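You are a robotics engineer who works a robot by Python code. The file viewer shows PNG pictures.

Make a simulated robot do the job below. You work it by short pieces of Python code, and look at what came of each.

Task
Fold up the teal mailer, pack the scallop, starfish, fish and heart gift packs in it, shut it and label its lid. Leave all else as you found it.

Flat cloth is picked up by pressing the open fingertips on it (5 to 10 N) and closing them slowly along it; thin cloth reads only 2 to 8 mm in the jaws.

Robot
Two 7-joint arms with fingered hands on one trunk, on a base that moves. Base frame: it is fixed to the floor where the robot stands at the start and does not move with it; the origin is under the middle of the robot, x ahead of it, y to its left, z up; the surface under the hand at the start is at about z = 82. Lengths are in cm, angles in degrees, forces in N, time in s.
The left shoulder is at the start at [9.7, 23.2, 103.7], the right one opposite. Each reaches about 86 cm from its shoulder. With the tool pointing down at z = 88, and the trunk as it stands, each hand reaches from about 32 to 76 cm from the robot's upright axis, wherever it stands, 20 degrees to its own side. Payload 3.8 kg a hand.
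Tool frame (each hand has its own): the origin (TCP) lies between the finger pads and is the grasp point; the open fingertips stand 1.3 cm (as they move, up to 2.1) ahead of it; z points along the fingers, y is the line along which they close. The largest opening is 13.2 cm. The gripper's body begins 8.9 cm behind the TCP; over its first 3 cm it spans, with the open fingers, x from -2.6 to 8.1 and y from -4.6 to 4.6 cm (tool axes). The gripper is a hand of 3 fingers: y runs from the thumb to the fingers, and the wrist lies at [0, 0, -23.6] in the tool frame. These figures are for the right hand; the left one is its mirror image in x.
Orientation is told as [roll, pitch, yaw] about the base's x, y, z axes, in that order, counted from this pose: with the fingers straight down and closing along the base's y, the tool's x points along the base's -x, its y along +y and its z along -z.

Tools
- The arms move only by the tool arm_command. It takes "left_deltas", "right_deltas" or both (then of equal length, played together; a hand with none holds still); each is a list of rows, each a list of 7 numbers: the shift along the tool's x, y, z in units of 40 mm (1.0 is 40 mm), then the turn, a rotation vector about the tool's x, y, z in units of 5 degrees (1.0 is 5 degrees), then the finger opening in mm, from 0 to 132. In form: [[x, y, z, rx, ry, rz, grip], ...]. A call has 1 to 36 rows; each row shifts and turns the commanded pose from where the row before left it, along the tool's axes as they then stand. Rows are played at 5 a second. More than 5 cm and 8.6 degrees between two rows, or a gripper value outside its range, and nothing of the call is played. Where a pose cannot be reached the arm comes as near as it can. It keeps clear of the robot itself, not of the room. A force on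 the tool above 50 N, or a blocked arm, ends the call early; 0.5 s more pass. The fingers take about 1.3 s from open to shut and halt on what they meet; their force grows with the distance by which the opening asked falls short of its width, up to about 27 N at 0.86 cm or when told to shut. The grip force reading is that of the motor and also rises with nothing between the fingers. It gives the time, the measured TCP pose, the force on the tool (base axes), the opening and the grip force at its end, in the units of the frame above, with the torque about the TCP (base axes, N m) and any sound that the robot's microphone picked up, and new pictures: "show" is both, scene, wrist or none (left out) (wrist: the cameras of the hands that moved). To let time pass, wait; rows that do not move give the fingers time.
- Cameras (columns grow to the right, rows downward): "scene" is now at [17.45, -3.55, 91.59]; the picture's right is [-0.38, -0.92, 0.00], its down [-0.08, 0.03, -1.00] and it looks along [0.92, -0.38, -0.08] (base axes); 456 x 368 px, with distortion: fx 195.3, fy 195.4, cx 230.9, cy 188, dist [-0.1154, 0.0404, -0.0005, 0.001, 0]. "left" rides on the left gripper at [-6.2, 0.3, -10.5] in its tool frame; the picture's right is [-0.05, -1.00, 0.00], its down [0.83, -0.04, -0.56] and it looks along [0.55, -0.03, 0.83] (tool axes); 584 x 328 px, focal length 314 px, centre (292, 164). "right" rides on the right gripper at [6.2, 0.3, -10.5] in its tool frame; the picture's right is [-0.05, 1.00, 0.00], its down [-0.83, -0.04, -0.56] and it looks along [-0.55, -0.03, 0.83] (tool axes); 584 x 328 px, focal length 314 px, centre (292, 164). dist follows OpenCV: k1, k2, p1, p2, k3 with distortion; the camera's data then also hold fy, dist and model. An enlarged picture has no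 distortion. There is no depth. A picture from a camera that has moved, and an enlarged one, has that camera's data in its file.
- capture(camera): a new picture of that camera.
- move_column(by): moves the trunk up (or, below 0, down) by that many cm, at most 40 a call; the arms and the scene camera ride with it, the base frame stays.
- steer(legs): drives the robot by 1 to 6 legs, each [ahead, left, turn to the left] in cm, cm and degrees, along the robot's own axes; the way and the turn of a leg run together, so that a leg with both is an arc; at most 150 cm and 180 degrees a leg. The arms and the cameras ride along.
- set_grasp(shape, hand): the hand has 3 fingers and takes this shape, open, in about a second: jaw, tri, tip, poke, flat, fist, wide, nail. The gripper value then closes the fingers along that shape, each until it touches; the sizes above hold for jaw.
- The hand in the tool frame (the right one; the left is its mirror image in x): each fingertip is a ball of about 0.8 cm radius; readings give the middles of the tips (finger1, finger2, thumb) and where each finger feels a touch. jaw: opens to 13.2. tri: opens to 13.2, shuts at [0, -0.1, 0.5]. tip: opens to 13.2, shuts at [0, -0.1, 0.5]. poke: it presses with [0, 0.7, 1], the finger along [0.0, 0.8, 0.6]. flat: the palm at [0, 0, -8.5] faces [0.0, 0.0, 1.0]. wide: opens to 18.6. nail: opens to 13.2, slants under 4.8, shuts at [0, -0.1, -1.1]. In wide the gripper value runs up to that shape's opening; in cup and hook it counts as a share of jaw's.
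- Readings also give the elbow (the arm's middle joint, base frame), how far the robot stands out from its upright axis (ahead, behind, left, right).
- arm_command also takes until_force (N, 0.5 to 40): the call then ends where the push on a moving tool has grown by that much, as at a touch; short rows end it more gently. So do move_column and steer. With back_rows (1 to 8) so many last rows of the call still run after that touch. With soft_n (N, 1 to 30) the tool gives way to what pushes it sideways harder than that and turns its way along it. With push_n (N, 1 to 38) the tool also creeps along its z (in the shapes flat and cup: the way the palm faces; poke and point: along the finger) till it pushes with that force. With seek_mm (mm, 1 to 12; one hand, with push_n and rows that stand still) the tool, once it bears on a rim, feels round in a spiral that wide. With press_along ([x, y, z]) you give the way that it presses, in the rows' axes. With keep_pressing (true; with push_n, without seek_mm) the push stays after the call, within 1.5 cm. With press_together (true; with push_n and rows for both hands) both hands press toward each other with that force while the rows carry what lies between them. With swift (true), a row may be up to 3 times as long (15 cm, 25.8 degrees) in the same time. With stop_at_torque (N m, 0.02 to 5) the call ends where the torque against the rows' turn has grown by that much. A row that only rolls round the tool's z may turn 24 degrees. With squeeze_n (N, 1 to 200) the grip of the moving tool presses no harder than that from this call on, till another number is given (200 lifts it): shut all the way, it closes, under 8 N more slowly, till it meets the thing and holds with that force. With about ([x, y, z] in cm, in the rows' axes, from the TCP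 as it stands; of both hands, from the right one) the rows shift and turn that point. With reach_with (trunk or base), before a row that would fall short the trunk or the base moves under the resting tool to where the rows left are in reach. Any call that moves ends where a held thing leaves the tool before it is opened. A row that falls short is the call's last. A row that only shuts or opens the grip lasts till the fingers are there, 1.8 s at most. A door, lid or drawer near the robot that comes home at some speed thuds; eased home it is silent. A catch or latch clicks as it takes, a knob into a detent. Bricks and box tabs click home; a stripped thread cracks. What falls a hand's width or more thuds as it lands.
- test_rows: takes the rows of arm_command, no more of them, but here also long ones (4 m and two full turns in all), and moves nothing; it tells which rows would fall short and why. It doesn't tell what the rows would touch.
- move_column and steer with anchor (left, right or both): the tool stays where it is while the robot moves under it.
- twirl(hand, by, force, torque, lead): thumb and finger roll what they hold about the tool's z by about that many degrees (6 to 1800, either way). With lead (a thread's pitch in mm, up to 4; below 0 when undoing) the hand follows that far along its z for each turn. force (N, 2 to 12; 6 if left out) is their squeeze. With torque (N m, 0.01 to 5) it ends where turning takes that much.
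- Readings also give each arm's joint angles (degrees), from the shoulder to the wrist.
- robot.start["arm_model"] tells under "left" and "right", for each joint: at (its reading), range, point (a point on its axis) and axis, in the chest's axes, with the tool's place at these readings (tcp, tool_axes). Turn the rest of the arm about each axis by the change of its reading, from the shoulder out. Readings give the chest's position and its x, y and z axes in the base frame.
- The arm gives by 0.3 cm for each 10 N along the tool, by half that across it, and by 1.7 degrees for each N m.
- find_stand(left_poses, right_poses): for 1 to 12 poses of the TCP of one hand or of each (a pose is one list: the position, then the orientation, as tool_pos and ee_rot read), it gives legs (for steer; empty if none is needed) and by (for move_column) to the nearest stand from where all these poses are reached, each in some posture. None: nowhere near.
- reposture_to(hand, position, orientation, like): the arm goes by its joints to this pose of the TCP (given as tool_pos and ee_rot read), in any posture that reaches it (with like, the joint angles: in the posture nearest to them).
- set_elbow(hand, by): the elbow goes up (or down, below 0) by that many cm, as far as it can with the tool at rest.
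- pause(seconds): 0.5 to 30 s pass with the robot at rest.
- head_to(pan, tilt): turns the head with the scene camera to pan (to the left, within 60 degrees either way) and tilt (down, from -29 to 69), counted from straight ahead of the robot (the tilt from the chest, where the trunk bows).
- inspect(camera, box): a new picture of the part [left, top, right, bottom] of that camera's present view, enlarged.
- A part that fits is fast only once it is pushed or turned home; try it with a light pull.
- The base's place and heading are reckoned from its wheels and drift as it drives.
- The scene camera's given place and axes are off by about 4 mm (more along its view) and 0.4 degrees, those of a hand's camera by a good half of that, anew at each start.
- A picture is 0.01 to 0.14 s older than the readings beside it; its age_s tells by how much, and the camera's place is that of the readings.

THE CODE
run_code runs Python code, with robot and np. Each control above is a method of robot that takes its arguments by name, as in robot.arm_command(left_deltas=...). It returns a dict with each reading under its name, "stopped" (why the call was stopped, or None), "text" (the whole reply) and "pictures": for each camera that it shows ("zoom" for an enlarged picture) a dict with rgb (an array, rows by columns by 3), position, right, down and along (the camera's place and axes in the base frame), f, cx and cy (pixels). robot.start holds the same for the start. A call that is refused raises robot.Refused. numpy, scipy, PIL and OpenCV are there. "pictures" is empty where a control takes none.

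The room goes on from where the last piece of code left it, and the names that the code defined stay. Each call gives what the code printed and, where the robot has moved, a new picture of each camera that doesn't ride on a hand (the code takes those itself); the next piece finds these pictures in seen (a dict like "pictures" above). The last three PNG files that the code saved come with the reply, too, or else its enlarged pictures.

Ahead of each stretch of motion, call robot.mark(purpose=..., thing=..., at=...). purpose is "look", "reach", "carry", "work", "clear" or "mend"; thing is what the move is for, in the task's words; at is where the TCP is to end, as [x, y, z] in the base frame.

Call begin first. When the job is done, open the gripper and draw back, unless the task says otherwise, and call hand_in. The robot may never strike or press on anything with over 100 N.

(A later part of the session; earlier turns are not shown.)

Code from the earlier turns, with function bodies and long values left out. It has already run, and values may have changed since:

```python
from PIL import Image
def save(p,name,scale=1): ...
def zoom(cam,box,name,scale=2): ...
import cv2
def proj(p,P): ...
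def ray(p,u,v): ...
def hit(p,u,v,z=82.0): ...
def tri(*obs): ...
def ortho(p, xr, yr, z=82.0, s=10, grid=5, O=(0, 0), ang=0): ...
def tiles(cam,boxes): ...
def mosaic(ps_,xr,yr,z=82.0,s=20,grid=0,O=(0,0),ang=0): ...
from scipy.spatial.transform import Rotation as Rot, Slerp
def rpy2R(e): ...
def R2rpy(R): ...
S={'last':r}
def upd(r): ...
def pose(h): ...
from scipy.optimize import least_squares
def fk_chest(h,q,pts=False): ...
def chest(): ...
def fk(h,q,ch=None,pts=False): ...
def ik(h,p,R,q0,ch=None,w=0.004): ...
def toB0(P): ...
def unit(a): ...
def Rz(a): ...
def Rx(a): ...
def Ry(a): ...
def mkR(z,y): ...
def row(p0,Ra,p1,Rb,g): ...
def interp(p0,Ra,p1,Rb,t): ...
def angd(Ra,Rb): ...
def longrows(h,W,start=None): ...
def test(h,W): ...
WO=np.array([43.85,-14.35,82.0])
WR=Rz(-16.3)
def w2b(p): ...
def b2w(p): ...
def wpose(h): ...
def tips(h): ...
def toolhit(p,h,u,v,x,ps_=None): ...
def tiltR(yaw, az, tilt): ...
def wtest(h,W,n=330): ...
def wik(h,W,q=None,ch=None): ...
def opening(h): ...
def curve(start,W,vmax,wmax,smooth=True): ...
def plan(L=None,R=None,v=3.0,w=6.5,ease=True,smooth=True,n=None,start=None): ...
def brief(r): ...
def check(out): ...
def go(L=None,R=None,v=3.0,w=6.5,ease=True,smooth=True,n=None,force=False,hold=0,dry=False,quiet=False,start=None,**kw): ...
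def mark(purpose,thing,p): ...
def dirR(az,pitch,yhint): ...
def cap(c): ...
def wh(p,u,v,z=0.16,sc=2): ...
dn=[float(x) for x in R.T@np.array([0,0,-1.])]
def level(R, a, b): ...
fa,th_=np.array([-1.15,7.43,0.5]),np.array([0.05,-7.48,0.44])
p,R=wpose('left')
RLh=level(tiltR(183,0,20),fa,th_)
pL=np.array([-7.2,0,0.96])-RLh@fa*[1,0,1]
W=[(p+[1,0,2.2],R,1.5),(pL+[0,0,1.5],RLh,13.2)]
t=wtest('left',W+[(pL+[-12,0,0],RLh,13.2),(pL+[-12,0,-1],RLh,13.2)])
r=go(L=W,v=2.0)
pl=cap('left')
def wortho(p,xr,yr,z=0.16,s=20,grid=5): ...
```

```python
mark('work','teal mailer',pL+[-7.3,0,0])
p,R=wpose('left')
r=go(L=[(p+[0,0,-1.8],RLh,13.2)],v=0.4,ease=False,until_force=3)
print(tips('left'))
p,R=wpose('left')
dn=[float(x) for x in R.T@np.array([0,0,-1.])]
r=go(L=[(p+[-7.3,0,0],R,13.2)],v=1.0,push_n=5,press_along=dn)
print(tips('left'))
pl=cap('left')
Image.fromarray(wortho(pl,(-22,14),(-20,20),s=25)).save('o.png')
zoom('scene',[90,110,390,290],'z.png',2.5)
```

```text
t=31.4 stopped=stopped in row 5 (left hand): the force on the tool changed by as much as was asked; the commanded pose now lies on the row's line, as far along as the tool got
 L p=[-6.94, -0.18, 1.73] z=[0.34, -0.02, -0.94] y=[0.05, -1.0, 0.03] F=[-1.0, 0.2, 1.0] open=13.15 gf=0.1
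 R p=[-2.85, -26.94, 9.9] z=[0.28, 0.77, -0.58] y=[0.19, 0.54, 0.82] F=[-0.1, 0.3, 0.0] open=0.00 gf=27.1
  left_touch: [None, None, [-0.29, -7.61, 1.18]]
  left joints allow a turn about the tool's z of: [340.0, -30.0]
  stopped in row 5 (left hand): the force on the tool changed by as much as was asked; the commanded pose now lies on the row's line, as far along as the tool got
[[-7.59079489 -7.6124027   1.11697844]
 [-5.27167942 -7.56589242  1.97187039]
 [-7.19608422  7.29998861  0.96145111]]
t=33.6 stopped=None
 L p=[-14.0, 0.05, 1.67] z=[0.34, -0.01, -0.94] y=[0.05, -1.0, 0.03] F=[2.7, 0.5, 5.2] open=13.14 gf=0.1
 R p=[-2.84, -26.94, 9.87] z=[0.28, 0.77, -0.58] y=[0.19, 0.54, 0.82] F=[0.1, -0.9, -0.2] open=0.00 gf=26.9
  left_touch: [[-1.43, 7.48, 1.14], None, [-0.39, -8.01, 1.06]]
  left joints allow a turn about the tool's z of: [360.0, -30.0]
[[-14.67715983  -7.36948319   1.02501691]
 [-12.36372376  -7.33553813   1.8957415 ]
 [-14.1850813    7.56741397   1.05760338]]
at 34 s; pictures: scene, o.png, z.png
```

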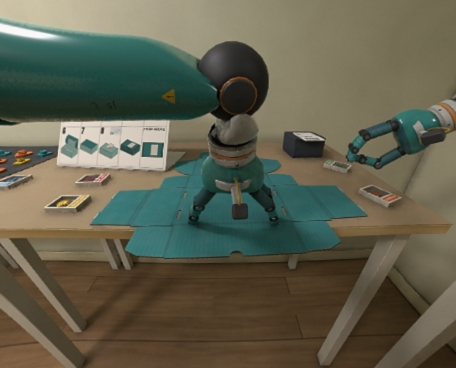

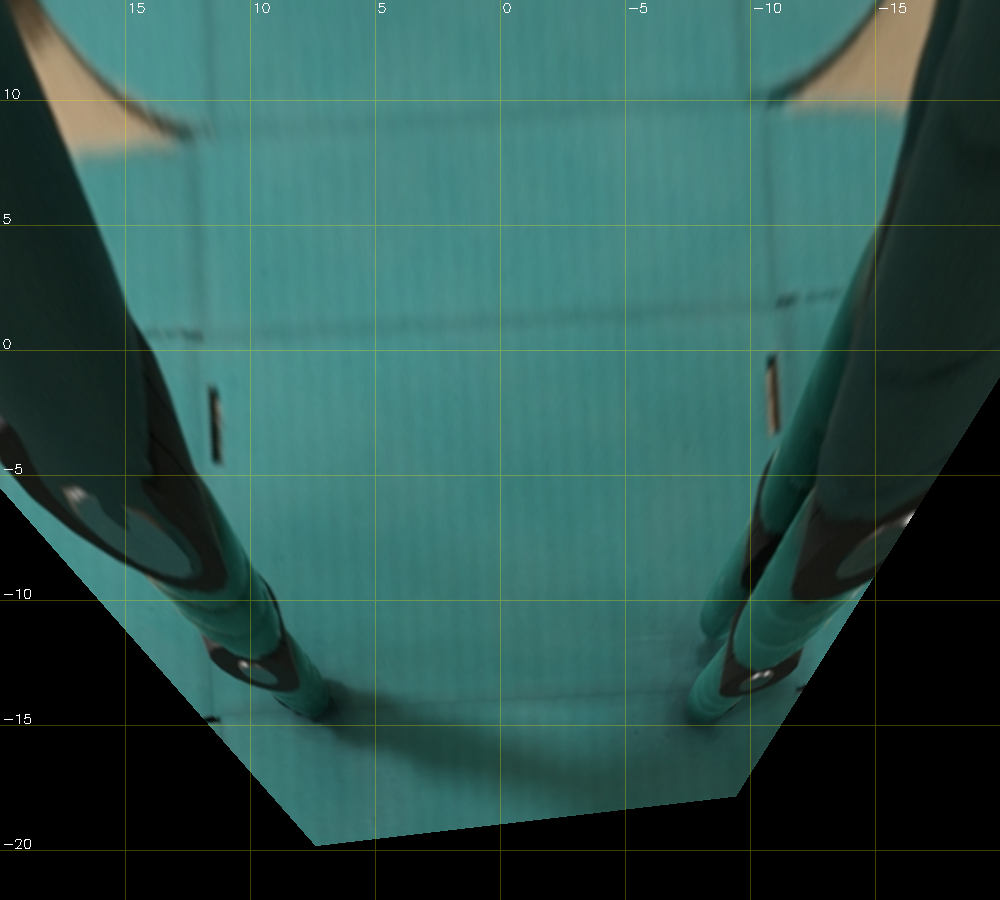

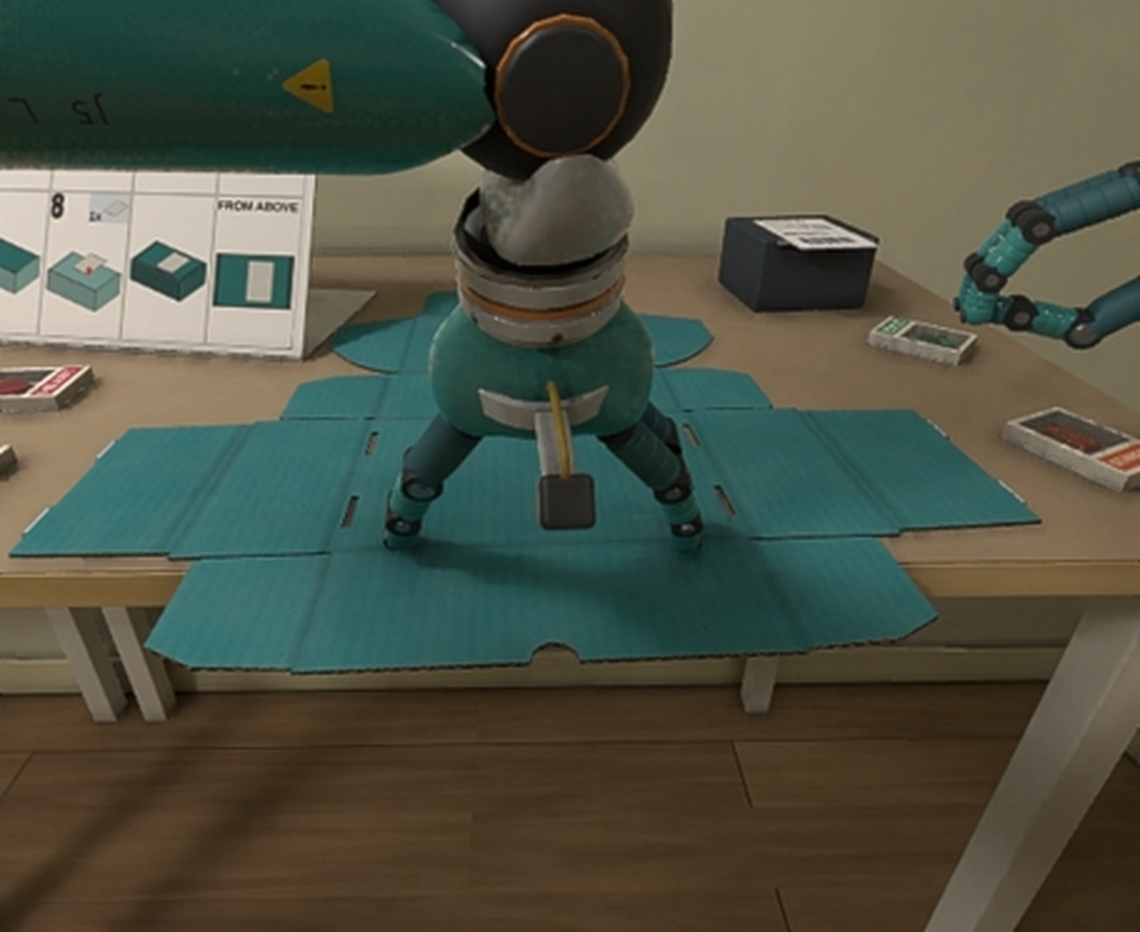

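```python
mark('mend','teal mailer',(-12.4,0.2,1.2))
p,R=wpose('left')
r=upd(robot.set_grasp(shape='wide',hand='left')); S['g']['left']=18.6; brief(r); print(r['left_fingertips'])
p,R=wpose('left')
r=go(L=[(p+[1.5,0.2,0.3],R,16.5)],v=1.0,hold=1)
print(r['left_fingertips'],tips('left'))
pl=cap('left'); save(pl,'l.png',2)
Image.fromarray(wortho(pl,(-22,14),(-20,20),s=25)).save('o.png')
```

```text
t=34.5 stopped=None
 L p=[-14.16, -0.02, 1.46] z=[0.34, -0.02, -0.94] y=[0.05, -1.0, 0.04] F=[0.5, -0.7, -1.5] open=18.58 gf=0.1
 R p=[-2.84, -27.02, 9.81] z=[0.28, 0.77, -0.58] y=[0.19, 0.54, 0.82] F=[0.2, 0.7, -0.9] open=0.00 gf=26.6
[[-1.2, 10.21, -1.18], [1.22, 10.14, -1.25], [0.0, -10.19, -1.43]]
t=36.0 stopped=None
 L p=[-12.6, 0.17, 1.71] z=[0.34, -0.02, -0.94] y=[0.05, -1.0, 0.04] F=[0.4, 0.4, -0.8] open=16.20 gf=0.1
 R p=[-2.84, -27.01, 9.76] z=[0.28, 0.77, -0.58] y=[0.19, 0.54, 0.82] F=[0.5, 0.2, -0.3] open=0.00 gf=26.9
  left joints allow a turn about the tool's z of: [360.0, -30.0]
[[-1.19, 9.02, -0.5], [1.14, 9.11, -0.57], [-0.03, -9.15, -0.71]] [[-13.43093261  -8.89567265   2.12247611]
 [-11.25951487  -8.8425536    2.97337175]
 [-13.33871676   9.31201987   2.02232935]]
at 36 s; pictures: scene, l.png, o.png
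```

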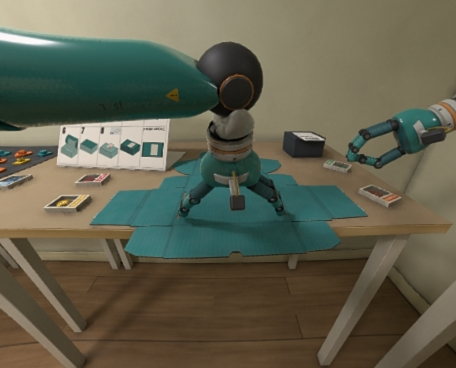

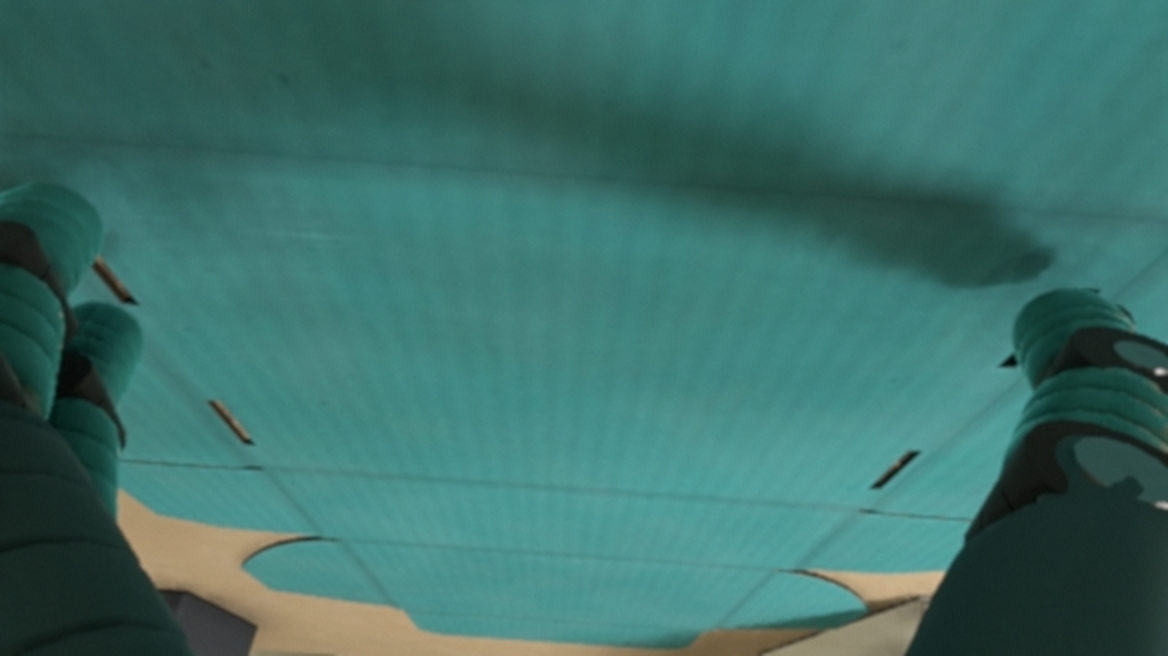

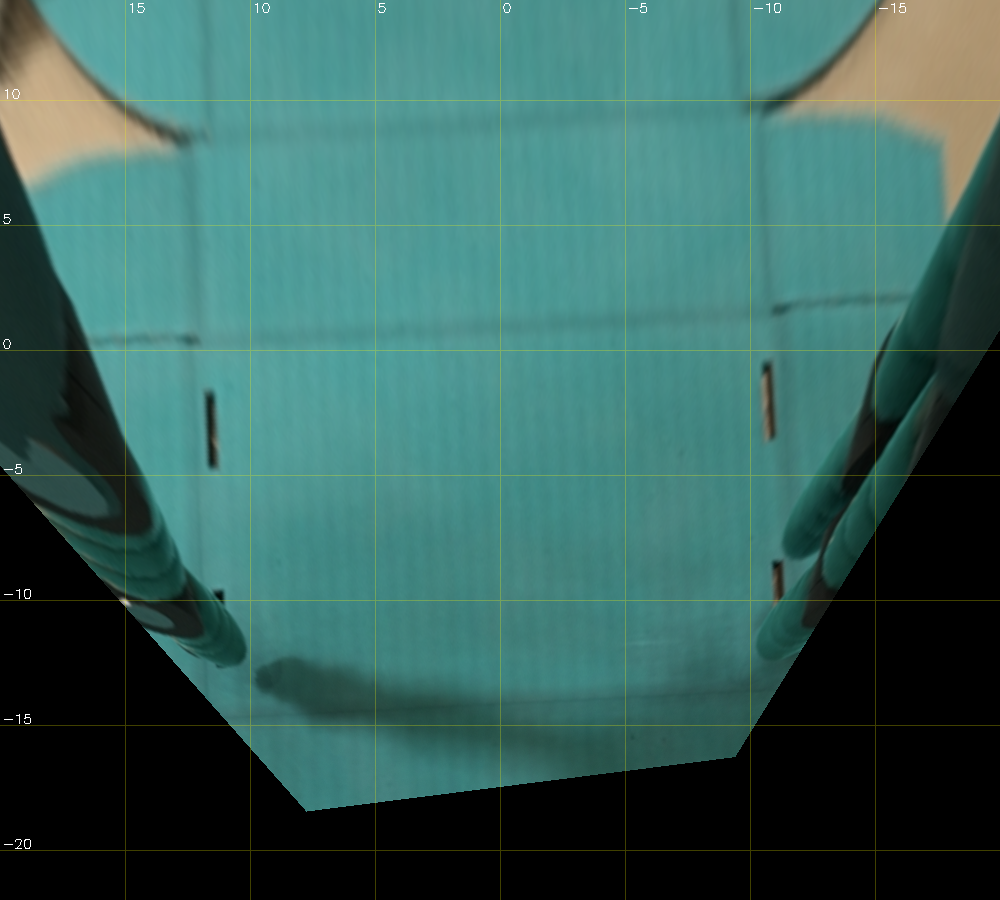

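```python
p,R=wpose('left'); T=np.array(S['last']['left_fingertips'])
R1=level(Rz(3.0)@R,T[0],T[2])
mid=(T[0]+T[2])/2
p1=np.array([-12.8,0.2,0.96])-R1@mid
mark('work','teal mailer',p1+[-5.8,0,0])
r=go(L=[(p1+[0,0,0.55],R1,16.5),(p1+[0,0,-0.5],R1,16.5)],v=0.4,ease=False,until_force=3)
print(tips('left'))
p,R=wpose('left'); dn=[float(x) for x in R.T@np.array([0,0,-1.])]
r=upd(robot.arm_command(left_deltas=[[0,0,0,0,0,0,165]]*3,push_n=6,press_along=dn)); brief(r)
p,R=wpose('left')
r=go(L=[(p+[-2.3,0,0],Rz(-2.5)@R,16.5)],v=0.6,push_n=6,press_along=dn)
print(tips('left'))
pl=cap('left')
Image.fromarray(wortho(pl,(-22,14),(-20,20),s=25)).save('o.png')
```

```text
t=37.7 stopped=stopped in row 5 (left hand): the force on the tool changed by as much as was asked; the commanded pose now lies on the row's line, as far along as the tool got
 L p=[-12.08, 0.16, 0.65] z=[0.34, 0.01, -0.94] y=[0.1, -0.99, 0.03] F=[-0.6, 0.7, 1.2] open=16.87 gf=0.0
 R p=[-2.91, -27.09, 9.78] z=[0.28, 0.77, -0.58] y=[0.19, 0.54, 0.82] F=[0.2, 0.2, 0.3] open=0.00 gf=27.3
  left_touch: [None, None, [-0.3, -9.4, -0.01]]
  left joints allow a turn about the tool's z of: [360.0, -20.0]
  stopped in row 5 (left hand): the force on the tool changed by as much as was asked; the commanded pose now lies on the row's line, as far along as the tool got
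[[-12.56016444  -8.92543778   1.07553722]
 [-10.31767994  -8.79368241   1.8400657 ]
 [-13.14963858   9.33246937   1.09124534]]
t=38.8 stopped=None
 L p=[-12.09, 0.12, 0.6] z=[0.34, 0.01, -0.94] y=[0.1, -1.0, 0.02] F=[-1.0, -0.2, 6.8] open=16.48 gf=4.7
 R p=[-2.93, -27.09, 9.78] z=[0.28, 0.77, -0.58] y=[0.19, 0.54, 0.82] F=[1.0, 0.6, -0.4] open=0.00 gf=27.1
  left_mean force: [-0.06, -0.25, 4.31]
  left_touch: [[-1.42, 9.02, 0.0], None, [-0.49, -9.79, -0.12]]
  right_mean force: [-0.36, -0.24, -0.12]
  left joints allow a turn about the tool's z of: [360.0, -20.0]
t=40.5 stopped=None
 L p=[-14.19, 0.09, 0.62] z=[0.34, -0.01, -0.94] y=[0.06, -1.0, 0.03] F=[1.9, 0.5, 5.7] open=16.58 gf=1.8
 R p=[-2.9, -27.09, 9.8] z=[0.28, 0.77, -0.58] y=[0.19, 0.54, 0.82] F=[-0.3, 0.5, -0.1] open=0.00 gf=27.2
  left_touch: [[-1.45, 9.08, 0.11], None, [-0.52, -9.83, -0.05]]
  left joints allow a turn about the tool's z of: [360.0, -20.0]
[[-14.98351146  -8.93956061   0.96167413]
 [-12.68358954  -8.70039871   1.80604415]
 [-14.86749108   9.30416254   1.09130764]]
at 40 s; pictures: scene, o.png
```

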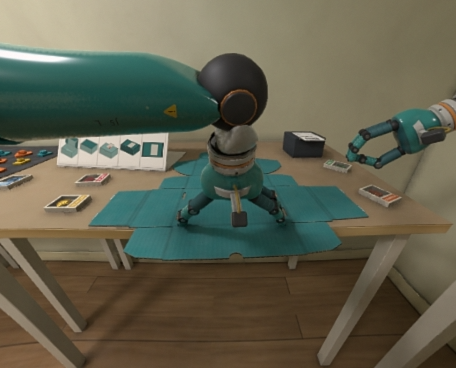

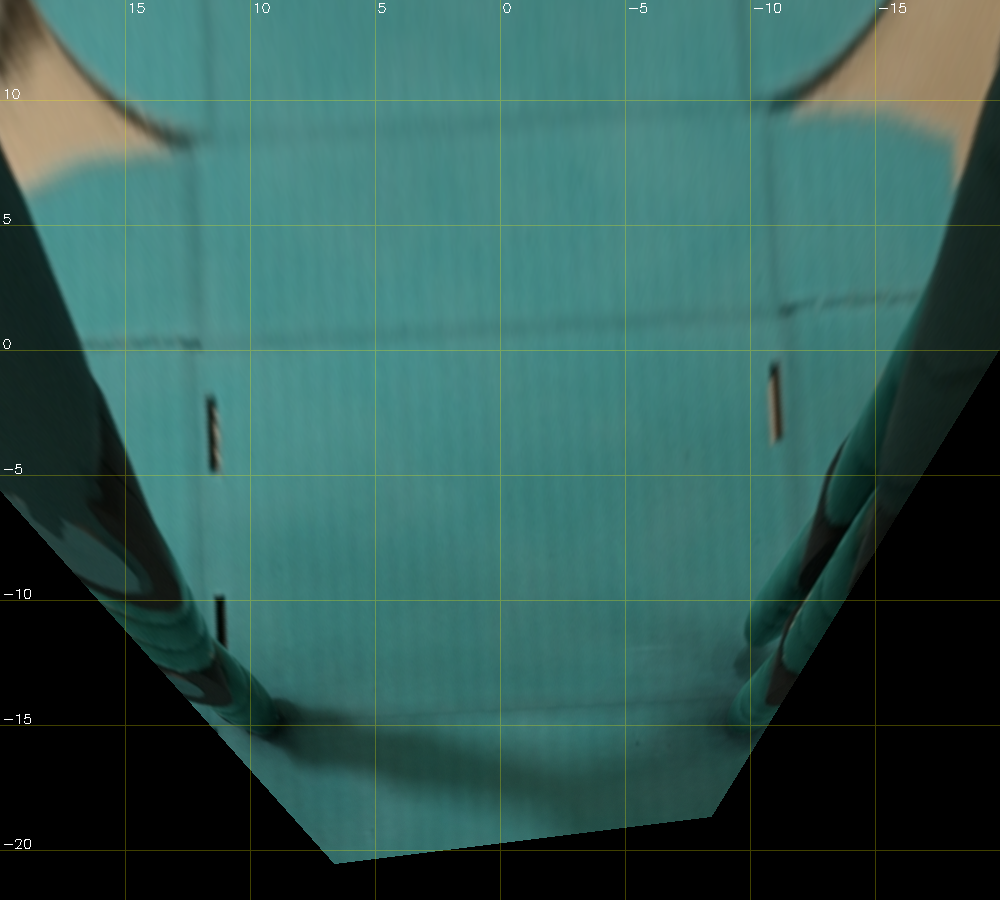

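```python
p,R=wpose('left'); T=np.array(S['last']['left_fingertips'])
R1=Rx(4.5)@R; print((R1@T.T).T)
p1=np.array([-7.0,-4.5,0.96])-R1@T[0]
mark('mend','teal mailer',p1)
r=go(L=[(p+[0.8,0.3,1.3],R,16.5),(p1+[0,0,0.9],R1,16.5)],v=1.5,quiet=True)
p,R=wpose('left')
r=go(L=[(p+[0,0,-1.5],R,16.5)],v=0.4,ease=False,until_force=3)
p,R=wpose('left'); dn=[float(x) for x in R.T@np.array([0,0,-1.])]
r=upd(robot.arm_command(left_deltas=[[0,0,0,0,0,0,165]]*3,push_n=5,press_along=dn)); print(tips('left'))
p,R=wpose('left')
mark('work','teal mailer',p+[-6,0,0])
r=go(L=[(p+[-6.0,0,0],R,16.5)],v=0.8,push_n=5,press_along=dn)
print(tips('left'))
pl=cap('left')
Image.fromarray(wortho(pl,(-22,14),(-20,20),s=25)).save('o.png')
```

```text
[[-0.79744404 -9.03067328 -0.36799874]
 [ 1.50247789 -8.85849714  0.49253279]
 [-0.68142366  9.14663963  1.19262117]]
t=42.8 stopped=stopped in row 4 (left hand): the force on the tool changed by as much as was asked; the commanded pose now lies on the row's line, as far along as the tool got
 L p=[-13.83, 0.27, 0.63] z=[0.34, -0.01, -0.94] y=[0.05, -1.0, 0.03] F=[0.8, 0.2, 0.6] open=16.64 gf=0.0
 R p=[-3.04, -26.96, 9.89] z=[0.28, 0.77, -0.58] y=[0.19, 0.54, 0.82] F=[0.2, -0.5, -0.2] open=0.00 gf=27.0
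  left_touch: [None, None, [-0.23, -9.15, 0.08]]
  left joints allow a turn about the tool's z of: [360.0, -30.0]
  stopped in row 4 (left hand): the force on the tool changed by as much as was asked; the commanded pose now lies on the row's line, as far along as the tool got
[[-14.66925586  -8.90249031   1.04534098]
 [-12.40718499  -8.56611356   1.85927345]
 [-14.70541401   9.51124714   1.12512532]]
t=46.0 stopped=None
 L p=[-19.78, 0.41, 0.33] z=[0.34, -0.0, -0.94] y=[0.05, -1.0, 0.02] F=[0.6, 0.6, 3.3] open=16.49 gf=0.1
 R p=[-3.02, -26.96, 9.9] z=[0.28, 0.77, -0.58] y=[0.19, 0.54, 0.82] F=[-0.2, 0.7, -1.1] open=0.00 gf=26.9
  left_touch: [None, None, [-0.27, -9.05, 0.07]]
  left joints allow a turn about the tool's z of: [360.0, -20.0]
[[-20.57894846  -8.55661021   0.57507735]
 [-18.30346054  -8.49486841   1.51764972]
 [-20.50600165   9.52740692   0.58523119]]
at 46 s; pictures: scene, o.png
```

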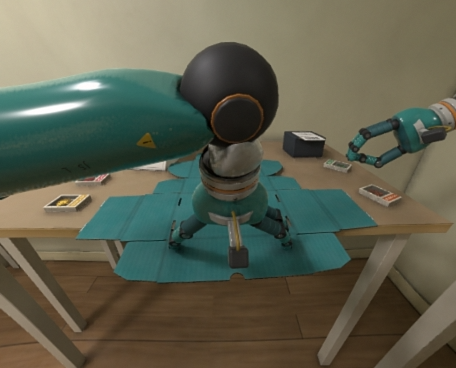

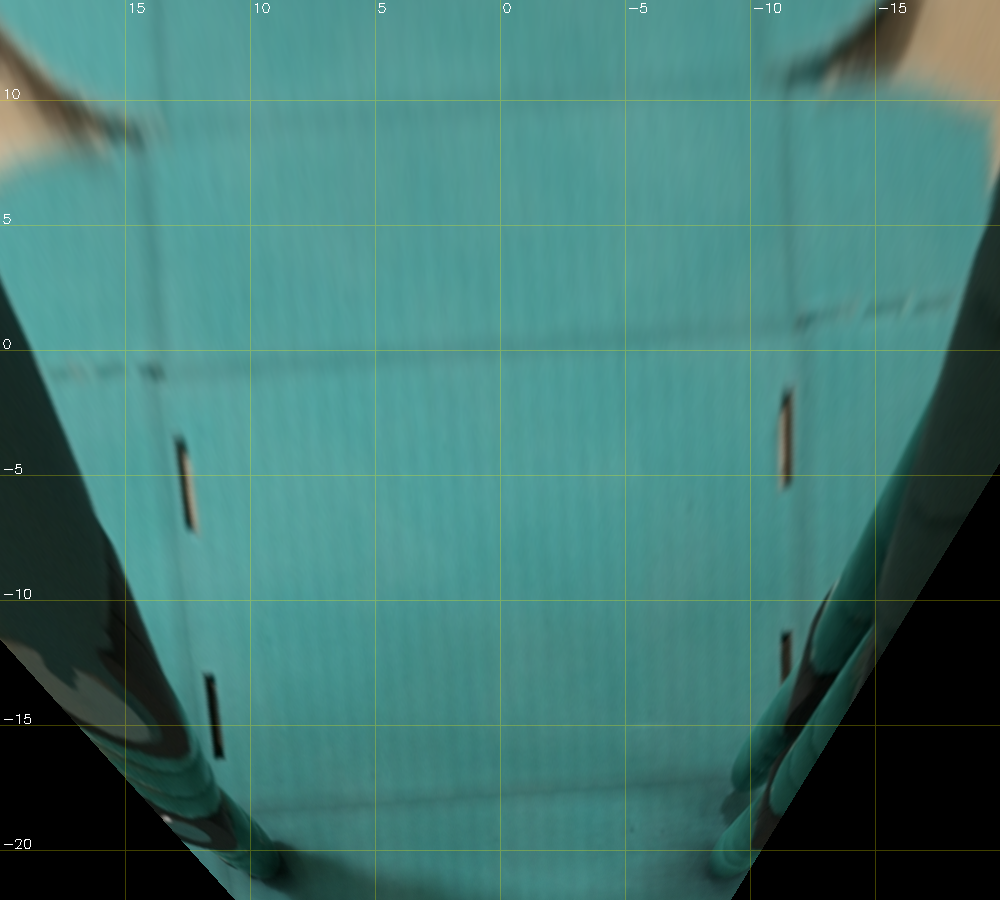

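```python
pr=cap('right'); save(pr,'r.png',2); save(pl,'l.png',2)
zs1=zoom('scene',[60,130,400,300],'z.png',2.5)
```

```text
at 46 s; pictures: r.png, l.png, z.png
```

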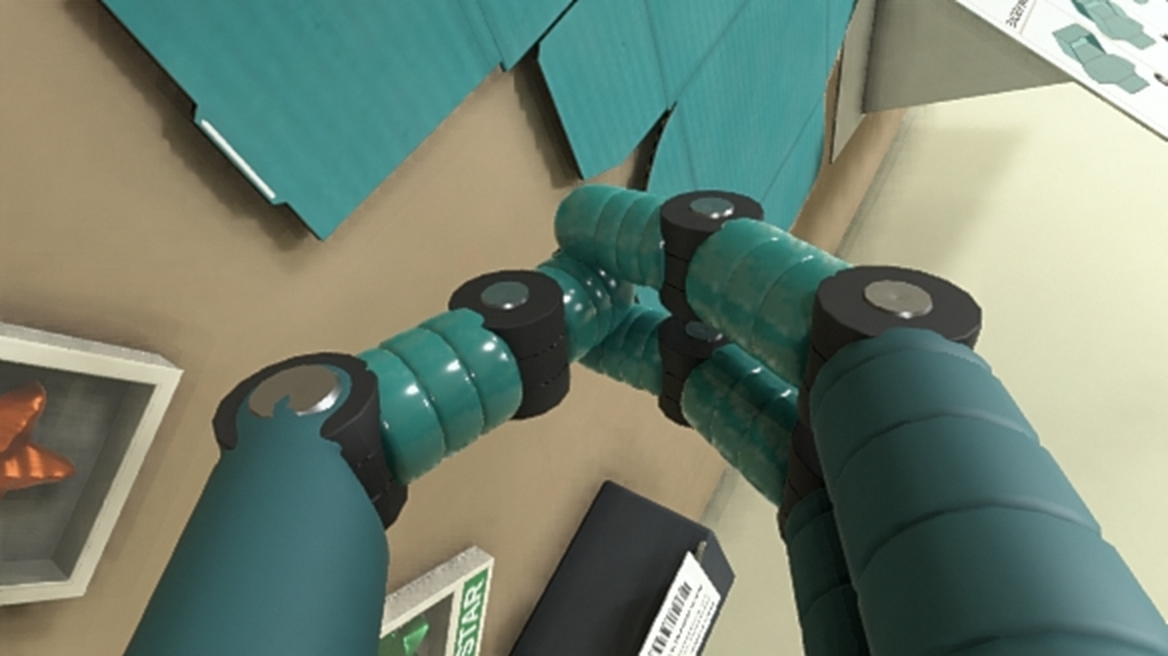

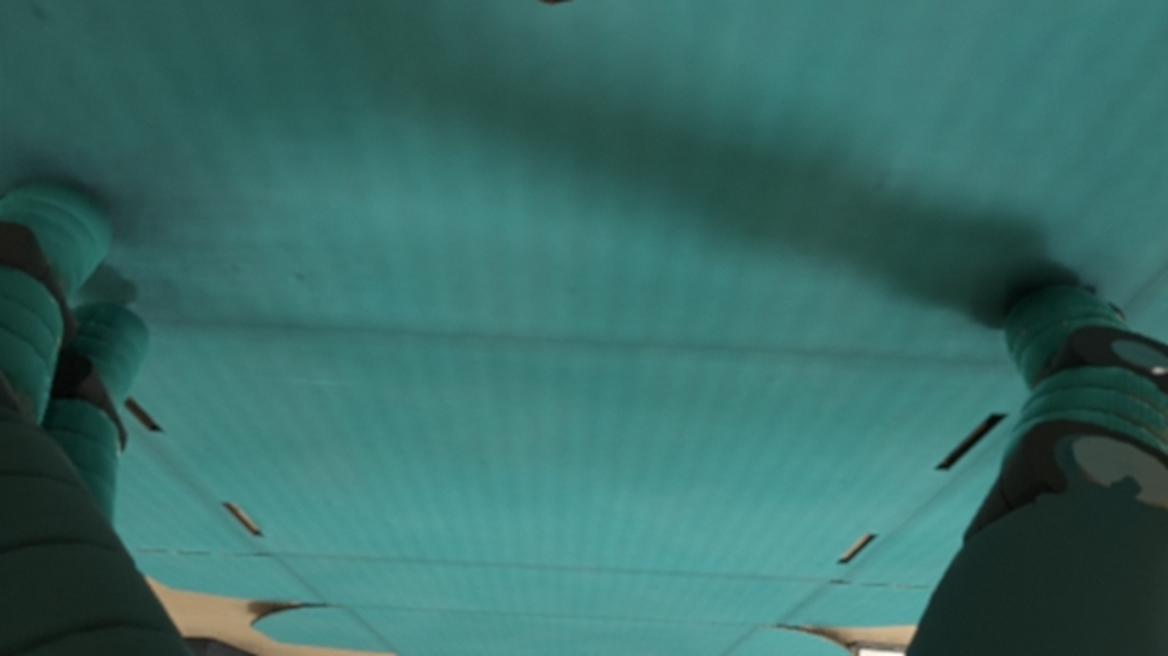

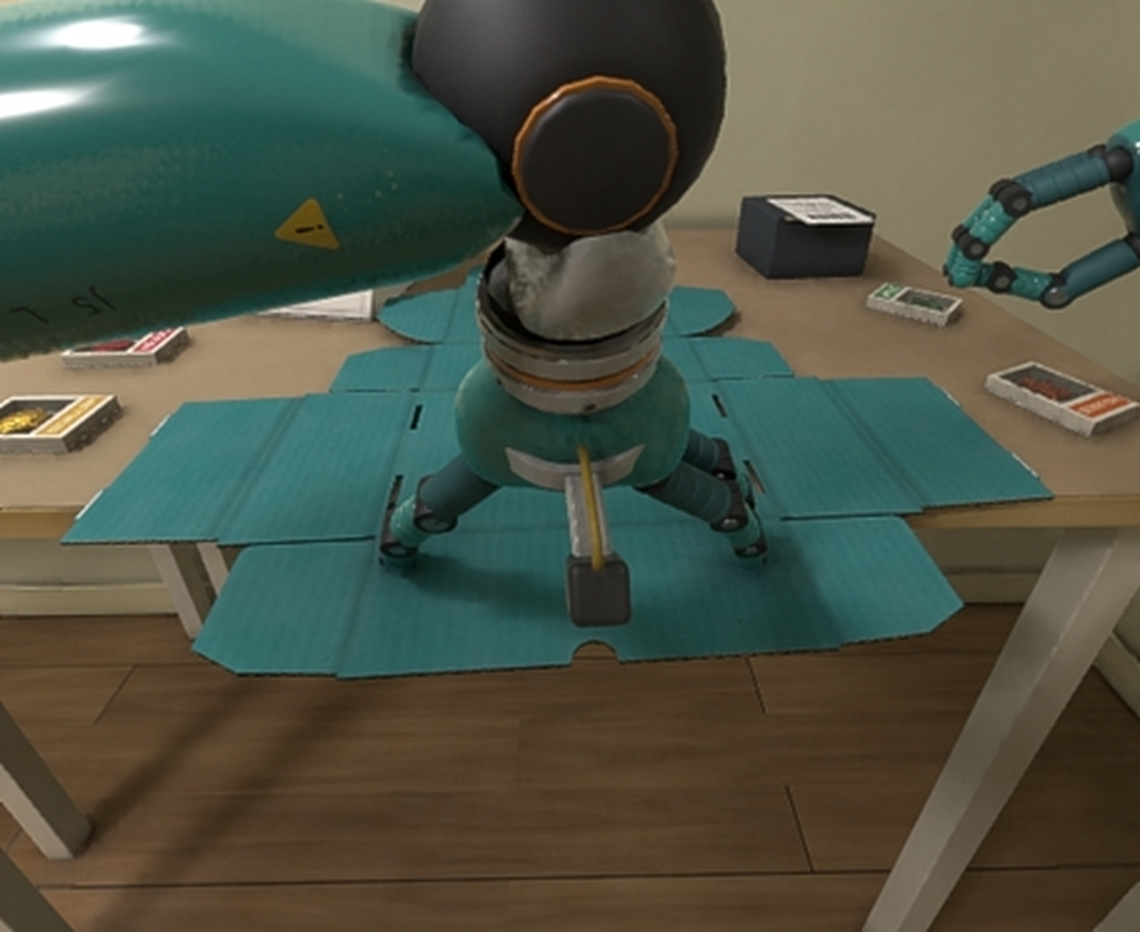

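```python
def cal(p):
    # scene camera correction found from the flat blank
    if p.get('_c'): return p
    q=dict(p); q['_c']=True
    Rr=Rot.from_rotvec(-np.radians(0.33)*np.asarray(p['right'])).as_matrix()
    q['along']=Rr@p['along']; q['down']=Rr@p['down']; a=np.array(p['along'])*[1,1,0]
    q['position']=np.asarray(p['position'])+0.3*unit(a); return q
def cap(c):
    p=robot.capture(camera=c)['pictures'][c]; return cal(p) if c=='scene' else p
def zoom(cam,box,name=None,scale=2):
    p=robot.inspect(camera=cam,box=[int(b) for b in box])['pictures']['zoom']
    if cam=='scene': p=cal(p)
    if name: save(p,name,scale)
    return p
B=dict(u=-10.5,v=0.4,z=0.08,yaw=3,pitch=0,roll=0,F=0,K=0,LID=0,TUCK=0,FL=0,FR=0,KL=0,KR=0,WL=0,WR=0,SL=0,SR=0,TL=0,TR=0,IL=0,IR=0)
def HT(R=np.eye(3),t=(0,0,0)):
    M=np.eye(4);M[:3,:3]=R;M[:3,3]=t;return M
def frames(b):
    # every panel: x runs out from its crease, y along the crease, z is its inner face
    M={}; M['base']=HT(Rz(b['yaw'])@Ry(-b['pitch'])@Rx(b['roll']),(b['u'],b['v'],b['z']))
    def ch(par,t,az,a): return M[par]@HT(Rz(az)@Ry(-a),t)
    M['F']=ch('base',(-7.5,0,0),180,b['F']); M['K']=ch('base',(7.5,0,0),0,b['K'])
    M['LID']=ch('K',(8.2,0,0),0,b['LID']); M['TUCK']=ch('LID',(14.65,0,0),0,b['TUCK'])
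    for s,n in ((1,'L'),(-1,'R')):
        M['F'+n]=ch('F',(0,-s*11.37,0),-90*s,b['F'+n]); M['K'+n]=ch('K',(0,s*11.37,0),90*s,b['K'+n])
        M['W'+n]=ch('LID',(0,s*10.55,0),90*s,b['W'+n]); M['S'+n]=ch('base',(0,s*11.65,0),90*s,b['S'+n])
        M['T'+n]=ch('S'+n,(8.3,0,0),0,b['T'+n]); M['I'+n]=ch('T'+n,(0.6,0,0),0,b['I'+n])
    return M
def rect(l,h,h2=None): h2=h2 or h; return [(0,h),(l,h2),(l,-h2),(0,-h)]
ear=[(0,0.3),(6.7,0.3),(7.0,0.65),(7.0,6.4),(4.5,7.72),(0,7.95)]
wing=[(0,0.3),(1.15,0.5),(2.45,1.1),(3.95,2.2),(5.45,4.0),(7.25,6.5),(7.25,11.4),(0,14.0)]
sg=lambda P,s:[(x,s*y) for x,y in P]
inner=[(0,7.25),(8,7.0),(8,5.3),(8.3,5.1),(8.3,2.7),(8,2.5),(8,-2.5),(8.3,-2.7),(8.3,-5.1),(8,-5.3),(8,-7.0),(0,-7.25)]
POLY={'base':[(-7.5,11.65),(7.5,11.65),(7.5,-11.65),(-7.5,-11.65)],'F':rect(8.1,11.37),'K':rect(8.2,11.37),'LID':rect(14.65,10.55),
 'TUCK':[(0,10.05),(5.5,10.05),(6.9,9.45),(7.55,8),(7.55,-8),(6.9,-9.45),(5.5,-10.05),(0,-10.05)],
 'FL':sg(ear,1),'FR':sg(ear,-1),'KL':sg(ear,-1),'KR':sg(ear,1),'WL':sg(wing,-1),'WR':sg(wing,1),
 'SL':rect(8.3,7.65),'SR':rect(8.3,7.65),'TL':rect(0.6,7.25),'TR':rect(0.6,7.25),'IL':inner,'IR':inner}
def pt(n,x,y,z=0,b=None,M=None): return ((M or frames(b or B))[n]@np.array([x,y,z,1.]))[:3]
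def w2bN(P): return WO+np.asarray(P)@WR.T
def overlay(p,name,b=None,sc=2,extra=None,only=None):
    b=b or B; M=frames(b)
    im=np.array(Image.fromarray(np.asarray(p['rgb']).astype('uint8')).resize((int(p['rgb'].shape[1]*sc),int(p['rgb'].shape[0]*sc)),Image.LANCZOS))
    def line(A,Bp,col):
        uv=(proj(p,w2bN(np.linspace(A,Bp,12)))+0.5)*sc-0.5
        for a,c in zip(uv[:-1],uv[1:]):
            if np.all(np.isfinite([a,c])) and np.abs([a,c]).max()<5000: cv2.line(im,tuple(np.round(a*8).astype(int)),tuple(np.round(c*8).astype(int)),col,1,cv2.LINE_AA,3)
    for n,P in POLY.items():
        if only and n not in only: continue
        Q=[pt(n,x,y,0,M=M) for x,y in P]
        for a,c in zip(Q,Q[1:]+Q[:1]): line(a,c,(255,255,0))
    for s in (1,-1):
        for t in (1,-1): line(pt('base',2.4*t,11*s,M=M),pt('base',5.4*t,11*s,M=M),(255,80,80))
    for X in (extra if extra is not None else []):
        uv=(proj(p,w2bN(X))+0.5)*sc-0.5
        if np.all(np.isfinite(uv)): cv2.circle(im,tuple(int(x) for x in uv),4,(255,0,255),1)
    Image.fromarray(im).save(name)
def fit(obs,keys,b=None,prior=0.02,cons=None):
    b=dict(b or B); x0=np.array([b[k] for k in keys],float)
    def f(x):
        c=dict(b); c.update(zip(keys,x)); M=frames(c); out=[]
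        for p,sc,L in obs:
            for n,xx,yy,u,v in L:
                o,d=ray(p,(u+0.5)/sc-0.5,(v+0.5)/sc-0.5); e=w2b(pt(n,xx,yy,M=M))-o; out+=list(e-d*(e@d))
        if cons: out+=list(cons(c,M))
        return np.r_[out,prior*(x-x0)*[1 if k in('u','v','z') else 0.1 for k in keys]]
    s=least_squares(f,x0); b.update(zip(keys,s.x)); n=sum(len(L) for _,_,L in obs)
    print({k:round(float(b[k]),2) for k in keys},'res',np.round(np.linalg.norm(s.fun[:3*n].reshape(-1,3),axis=1),2)); return b
zs1=cal(zs1)
B=fit([(zs1,2.5,[('IL',8,7,63,543),('IL',8,-7,184,403),('IR',8,-7,1053,497),('IR',8,7,928,378),('FL',7,6.4,192,648),('FR',7,-6.4,962,602),('F',8.1,-11.37,338,678),('F',8.1,11.37,840,646),('KL',7,-6.4,350,355),('KR',7,6.4,770,343),('WR',7.25,11.4,720,291),('WR',7.25,6.5,735,310),('WL',7.25,-6.5,378,316)]),
 (pr,2,[('IR',8,7,322,239),('SR',8.3,7.65,502,69),('KR',7,6.4,584,177),('KR',0,7.95,672,108)]),
 (pl,2,[('base',5.4,11,840,562),('base',2.4,11,872,535),('base',-2.4,11,942,468),('base',-5.4,11,998,414),('base',5.4,-11,259,535),('base',2.4,-11,227,503),('base',-2.4,-11,158,431),('LID',0,10.55,768,627),('LID',0,-10.55,325,605)])],
 ['u','v','z','yaw','pitch','roll','F','K','LID','SL','SR'])
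overlay(zs1,'z.png',sc=2.5,extra=np.r_[tips('left'),tips('right')]); overlay(pr,'r.png'); overlay(pl,'l.png')
```

```text
{'u': -10.71, 'v': 0.4, 'z': 0.7, 'yaw': 3.55, 'pitch': 2.71, 'roll': -0.29, 'F': -1.96, 'K': -1.77, 'LID': -2.62, 'SL': -0.73, 'SR': -0.6} res [0.27 0.03 0.3  0.1  0.2  0.24 0.24 0.07 0.2  0.21 0.35 0.3  0.17 0.37
 0.3  0.44 0.34 0.18 0.19 0.11 0.18 0.02 0.06 0.06 0.34 0.87]
at 46 s; pictures: z.png, r.png, l.png
```

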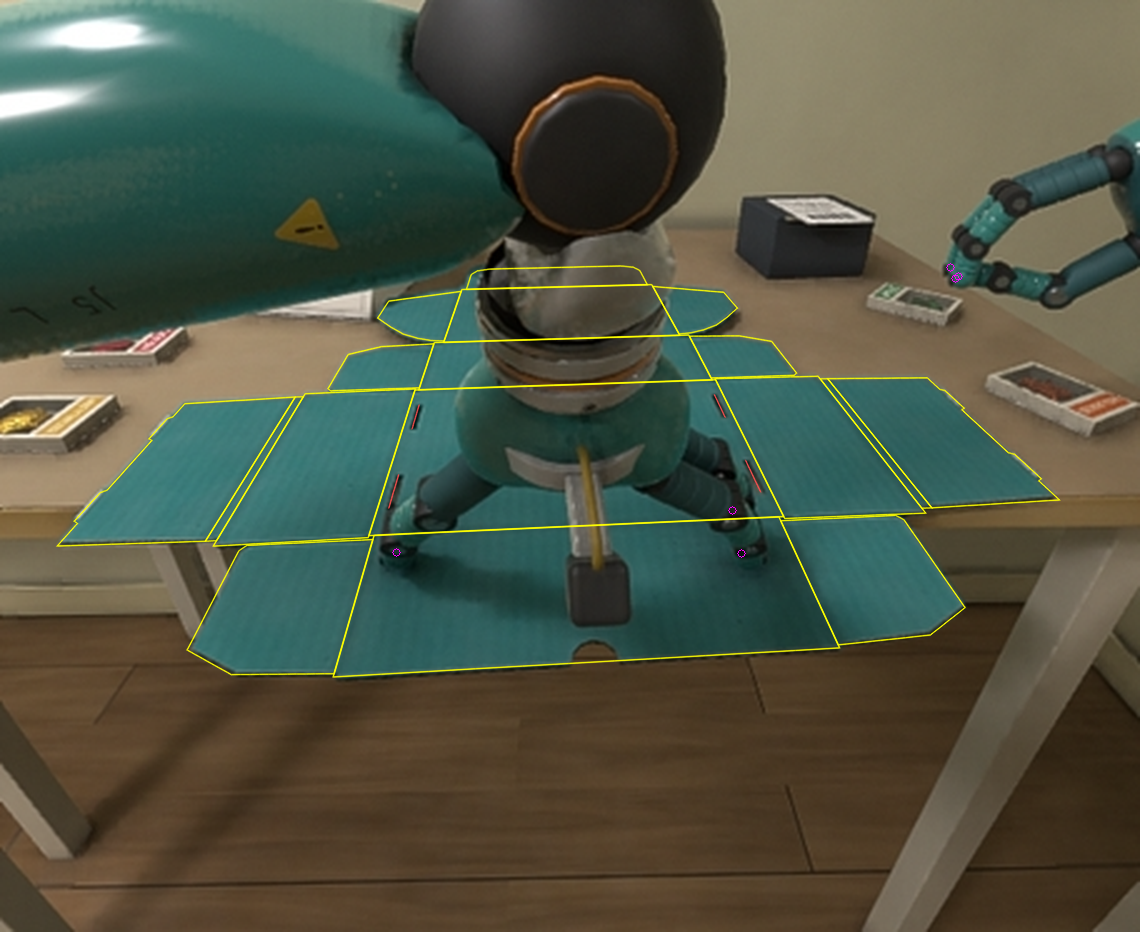

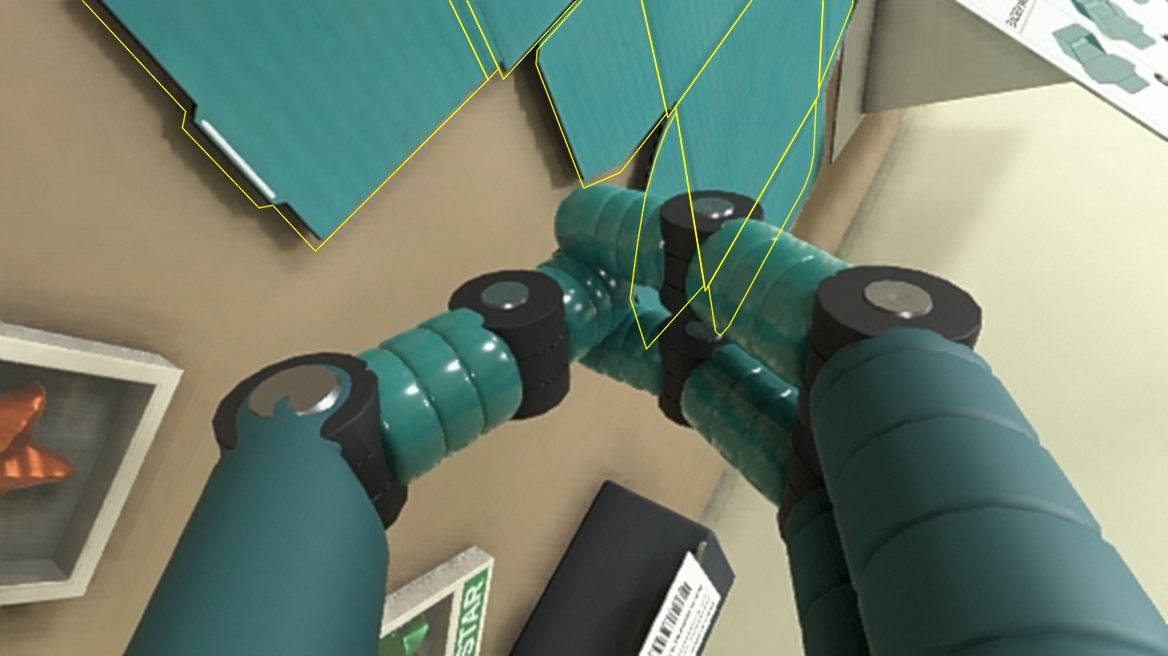

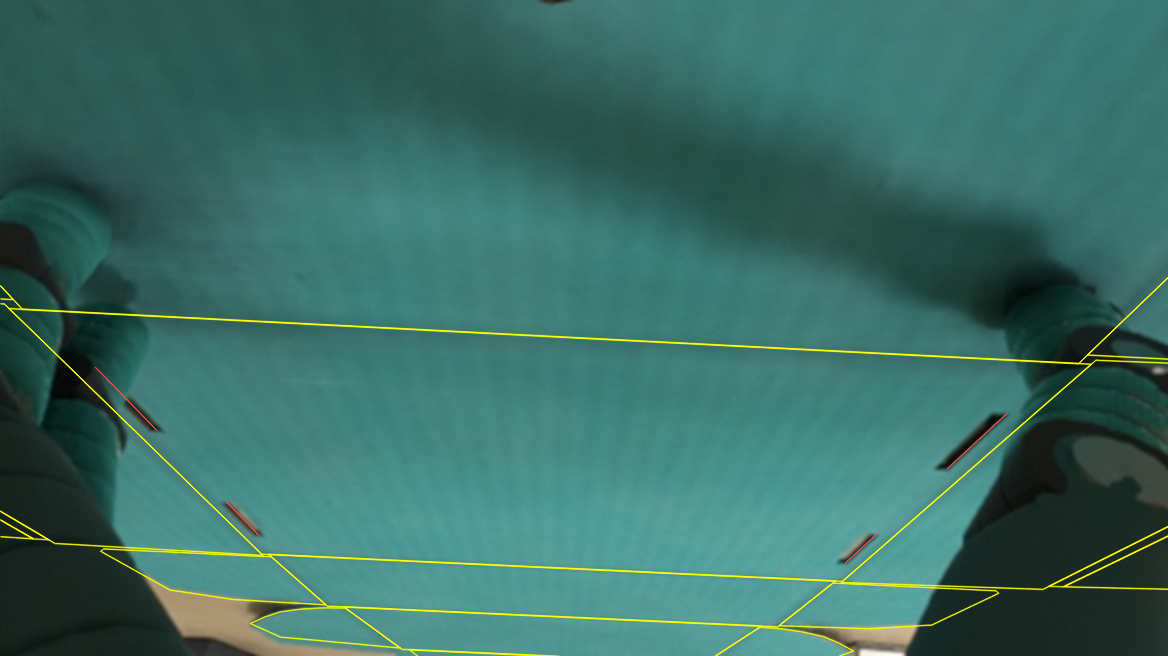

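```python
_go=go
def go(*a,**kw):
    ok=kw.pop('may_stop',False); r=_go(*a,**kw)
    if isinstance(r,dict) and r['stopped'] and not ok and 'until_force' not in kw: raise RuntimeError('stopped: '+str(r['stopped']))
    return r
SC=0.993
_frames=frames
def frames(b):
    M=_frames(b); t=M['base'][:3,3].copy(); A=HT(np.eye(3)*SC,t*(1-SC))
    return {k:A@m for k,m in M.items()}
p,R=wpose('left')
mark('work','teal mailer',p+[0,0,-1.4])
r=go(L=[(p+[0.05,0,-1.4],R,16.5)],v=0.25,hold=3)
print(tips('left'))
pr=cap('right'); save(pr,'r.png',2); pl=cap('left'); save(pl,'l.png',2)
zs1=zoom('scene',[60,110,400,300],'z.png',2.5)
```

```text
t=48.5 stopped=None
 L p=[-19.9, 0.24, -0.9] z=[0.34, -0.0, -0.94] y=[0.05, -1.0, 0.02] F=[-0.9, -0.9, 3.0] open=16.43 gf=0.1
 R p=[-3.03, -26.97, 9.9] z=[0.28, 0.77, -0.58] y=[0.19, 0.54, 0.82] F=[0.7, 0.1, -0.5] open=0.00 gf=27.0
  left_mean force: [0.19, -0.4, 2.67]
  left_touch: [None, None, [0.0, -9.24, 0.06]]
  right_mean force: [0.02, 0.08, 0.17]
  left joints allow a turn about the tool's z of: [360.0, -20.0]
[[-20.71110824  -8.79713272  -0.62466067]
 [-18.41232456  -8.67520151   0.27290624]
 [-20.65793106   9.37988588  -0.42878508]]
at 48 s; pictures: scene, r.png, l.png, z.png
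```

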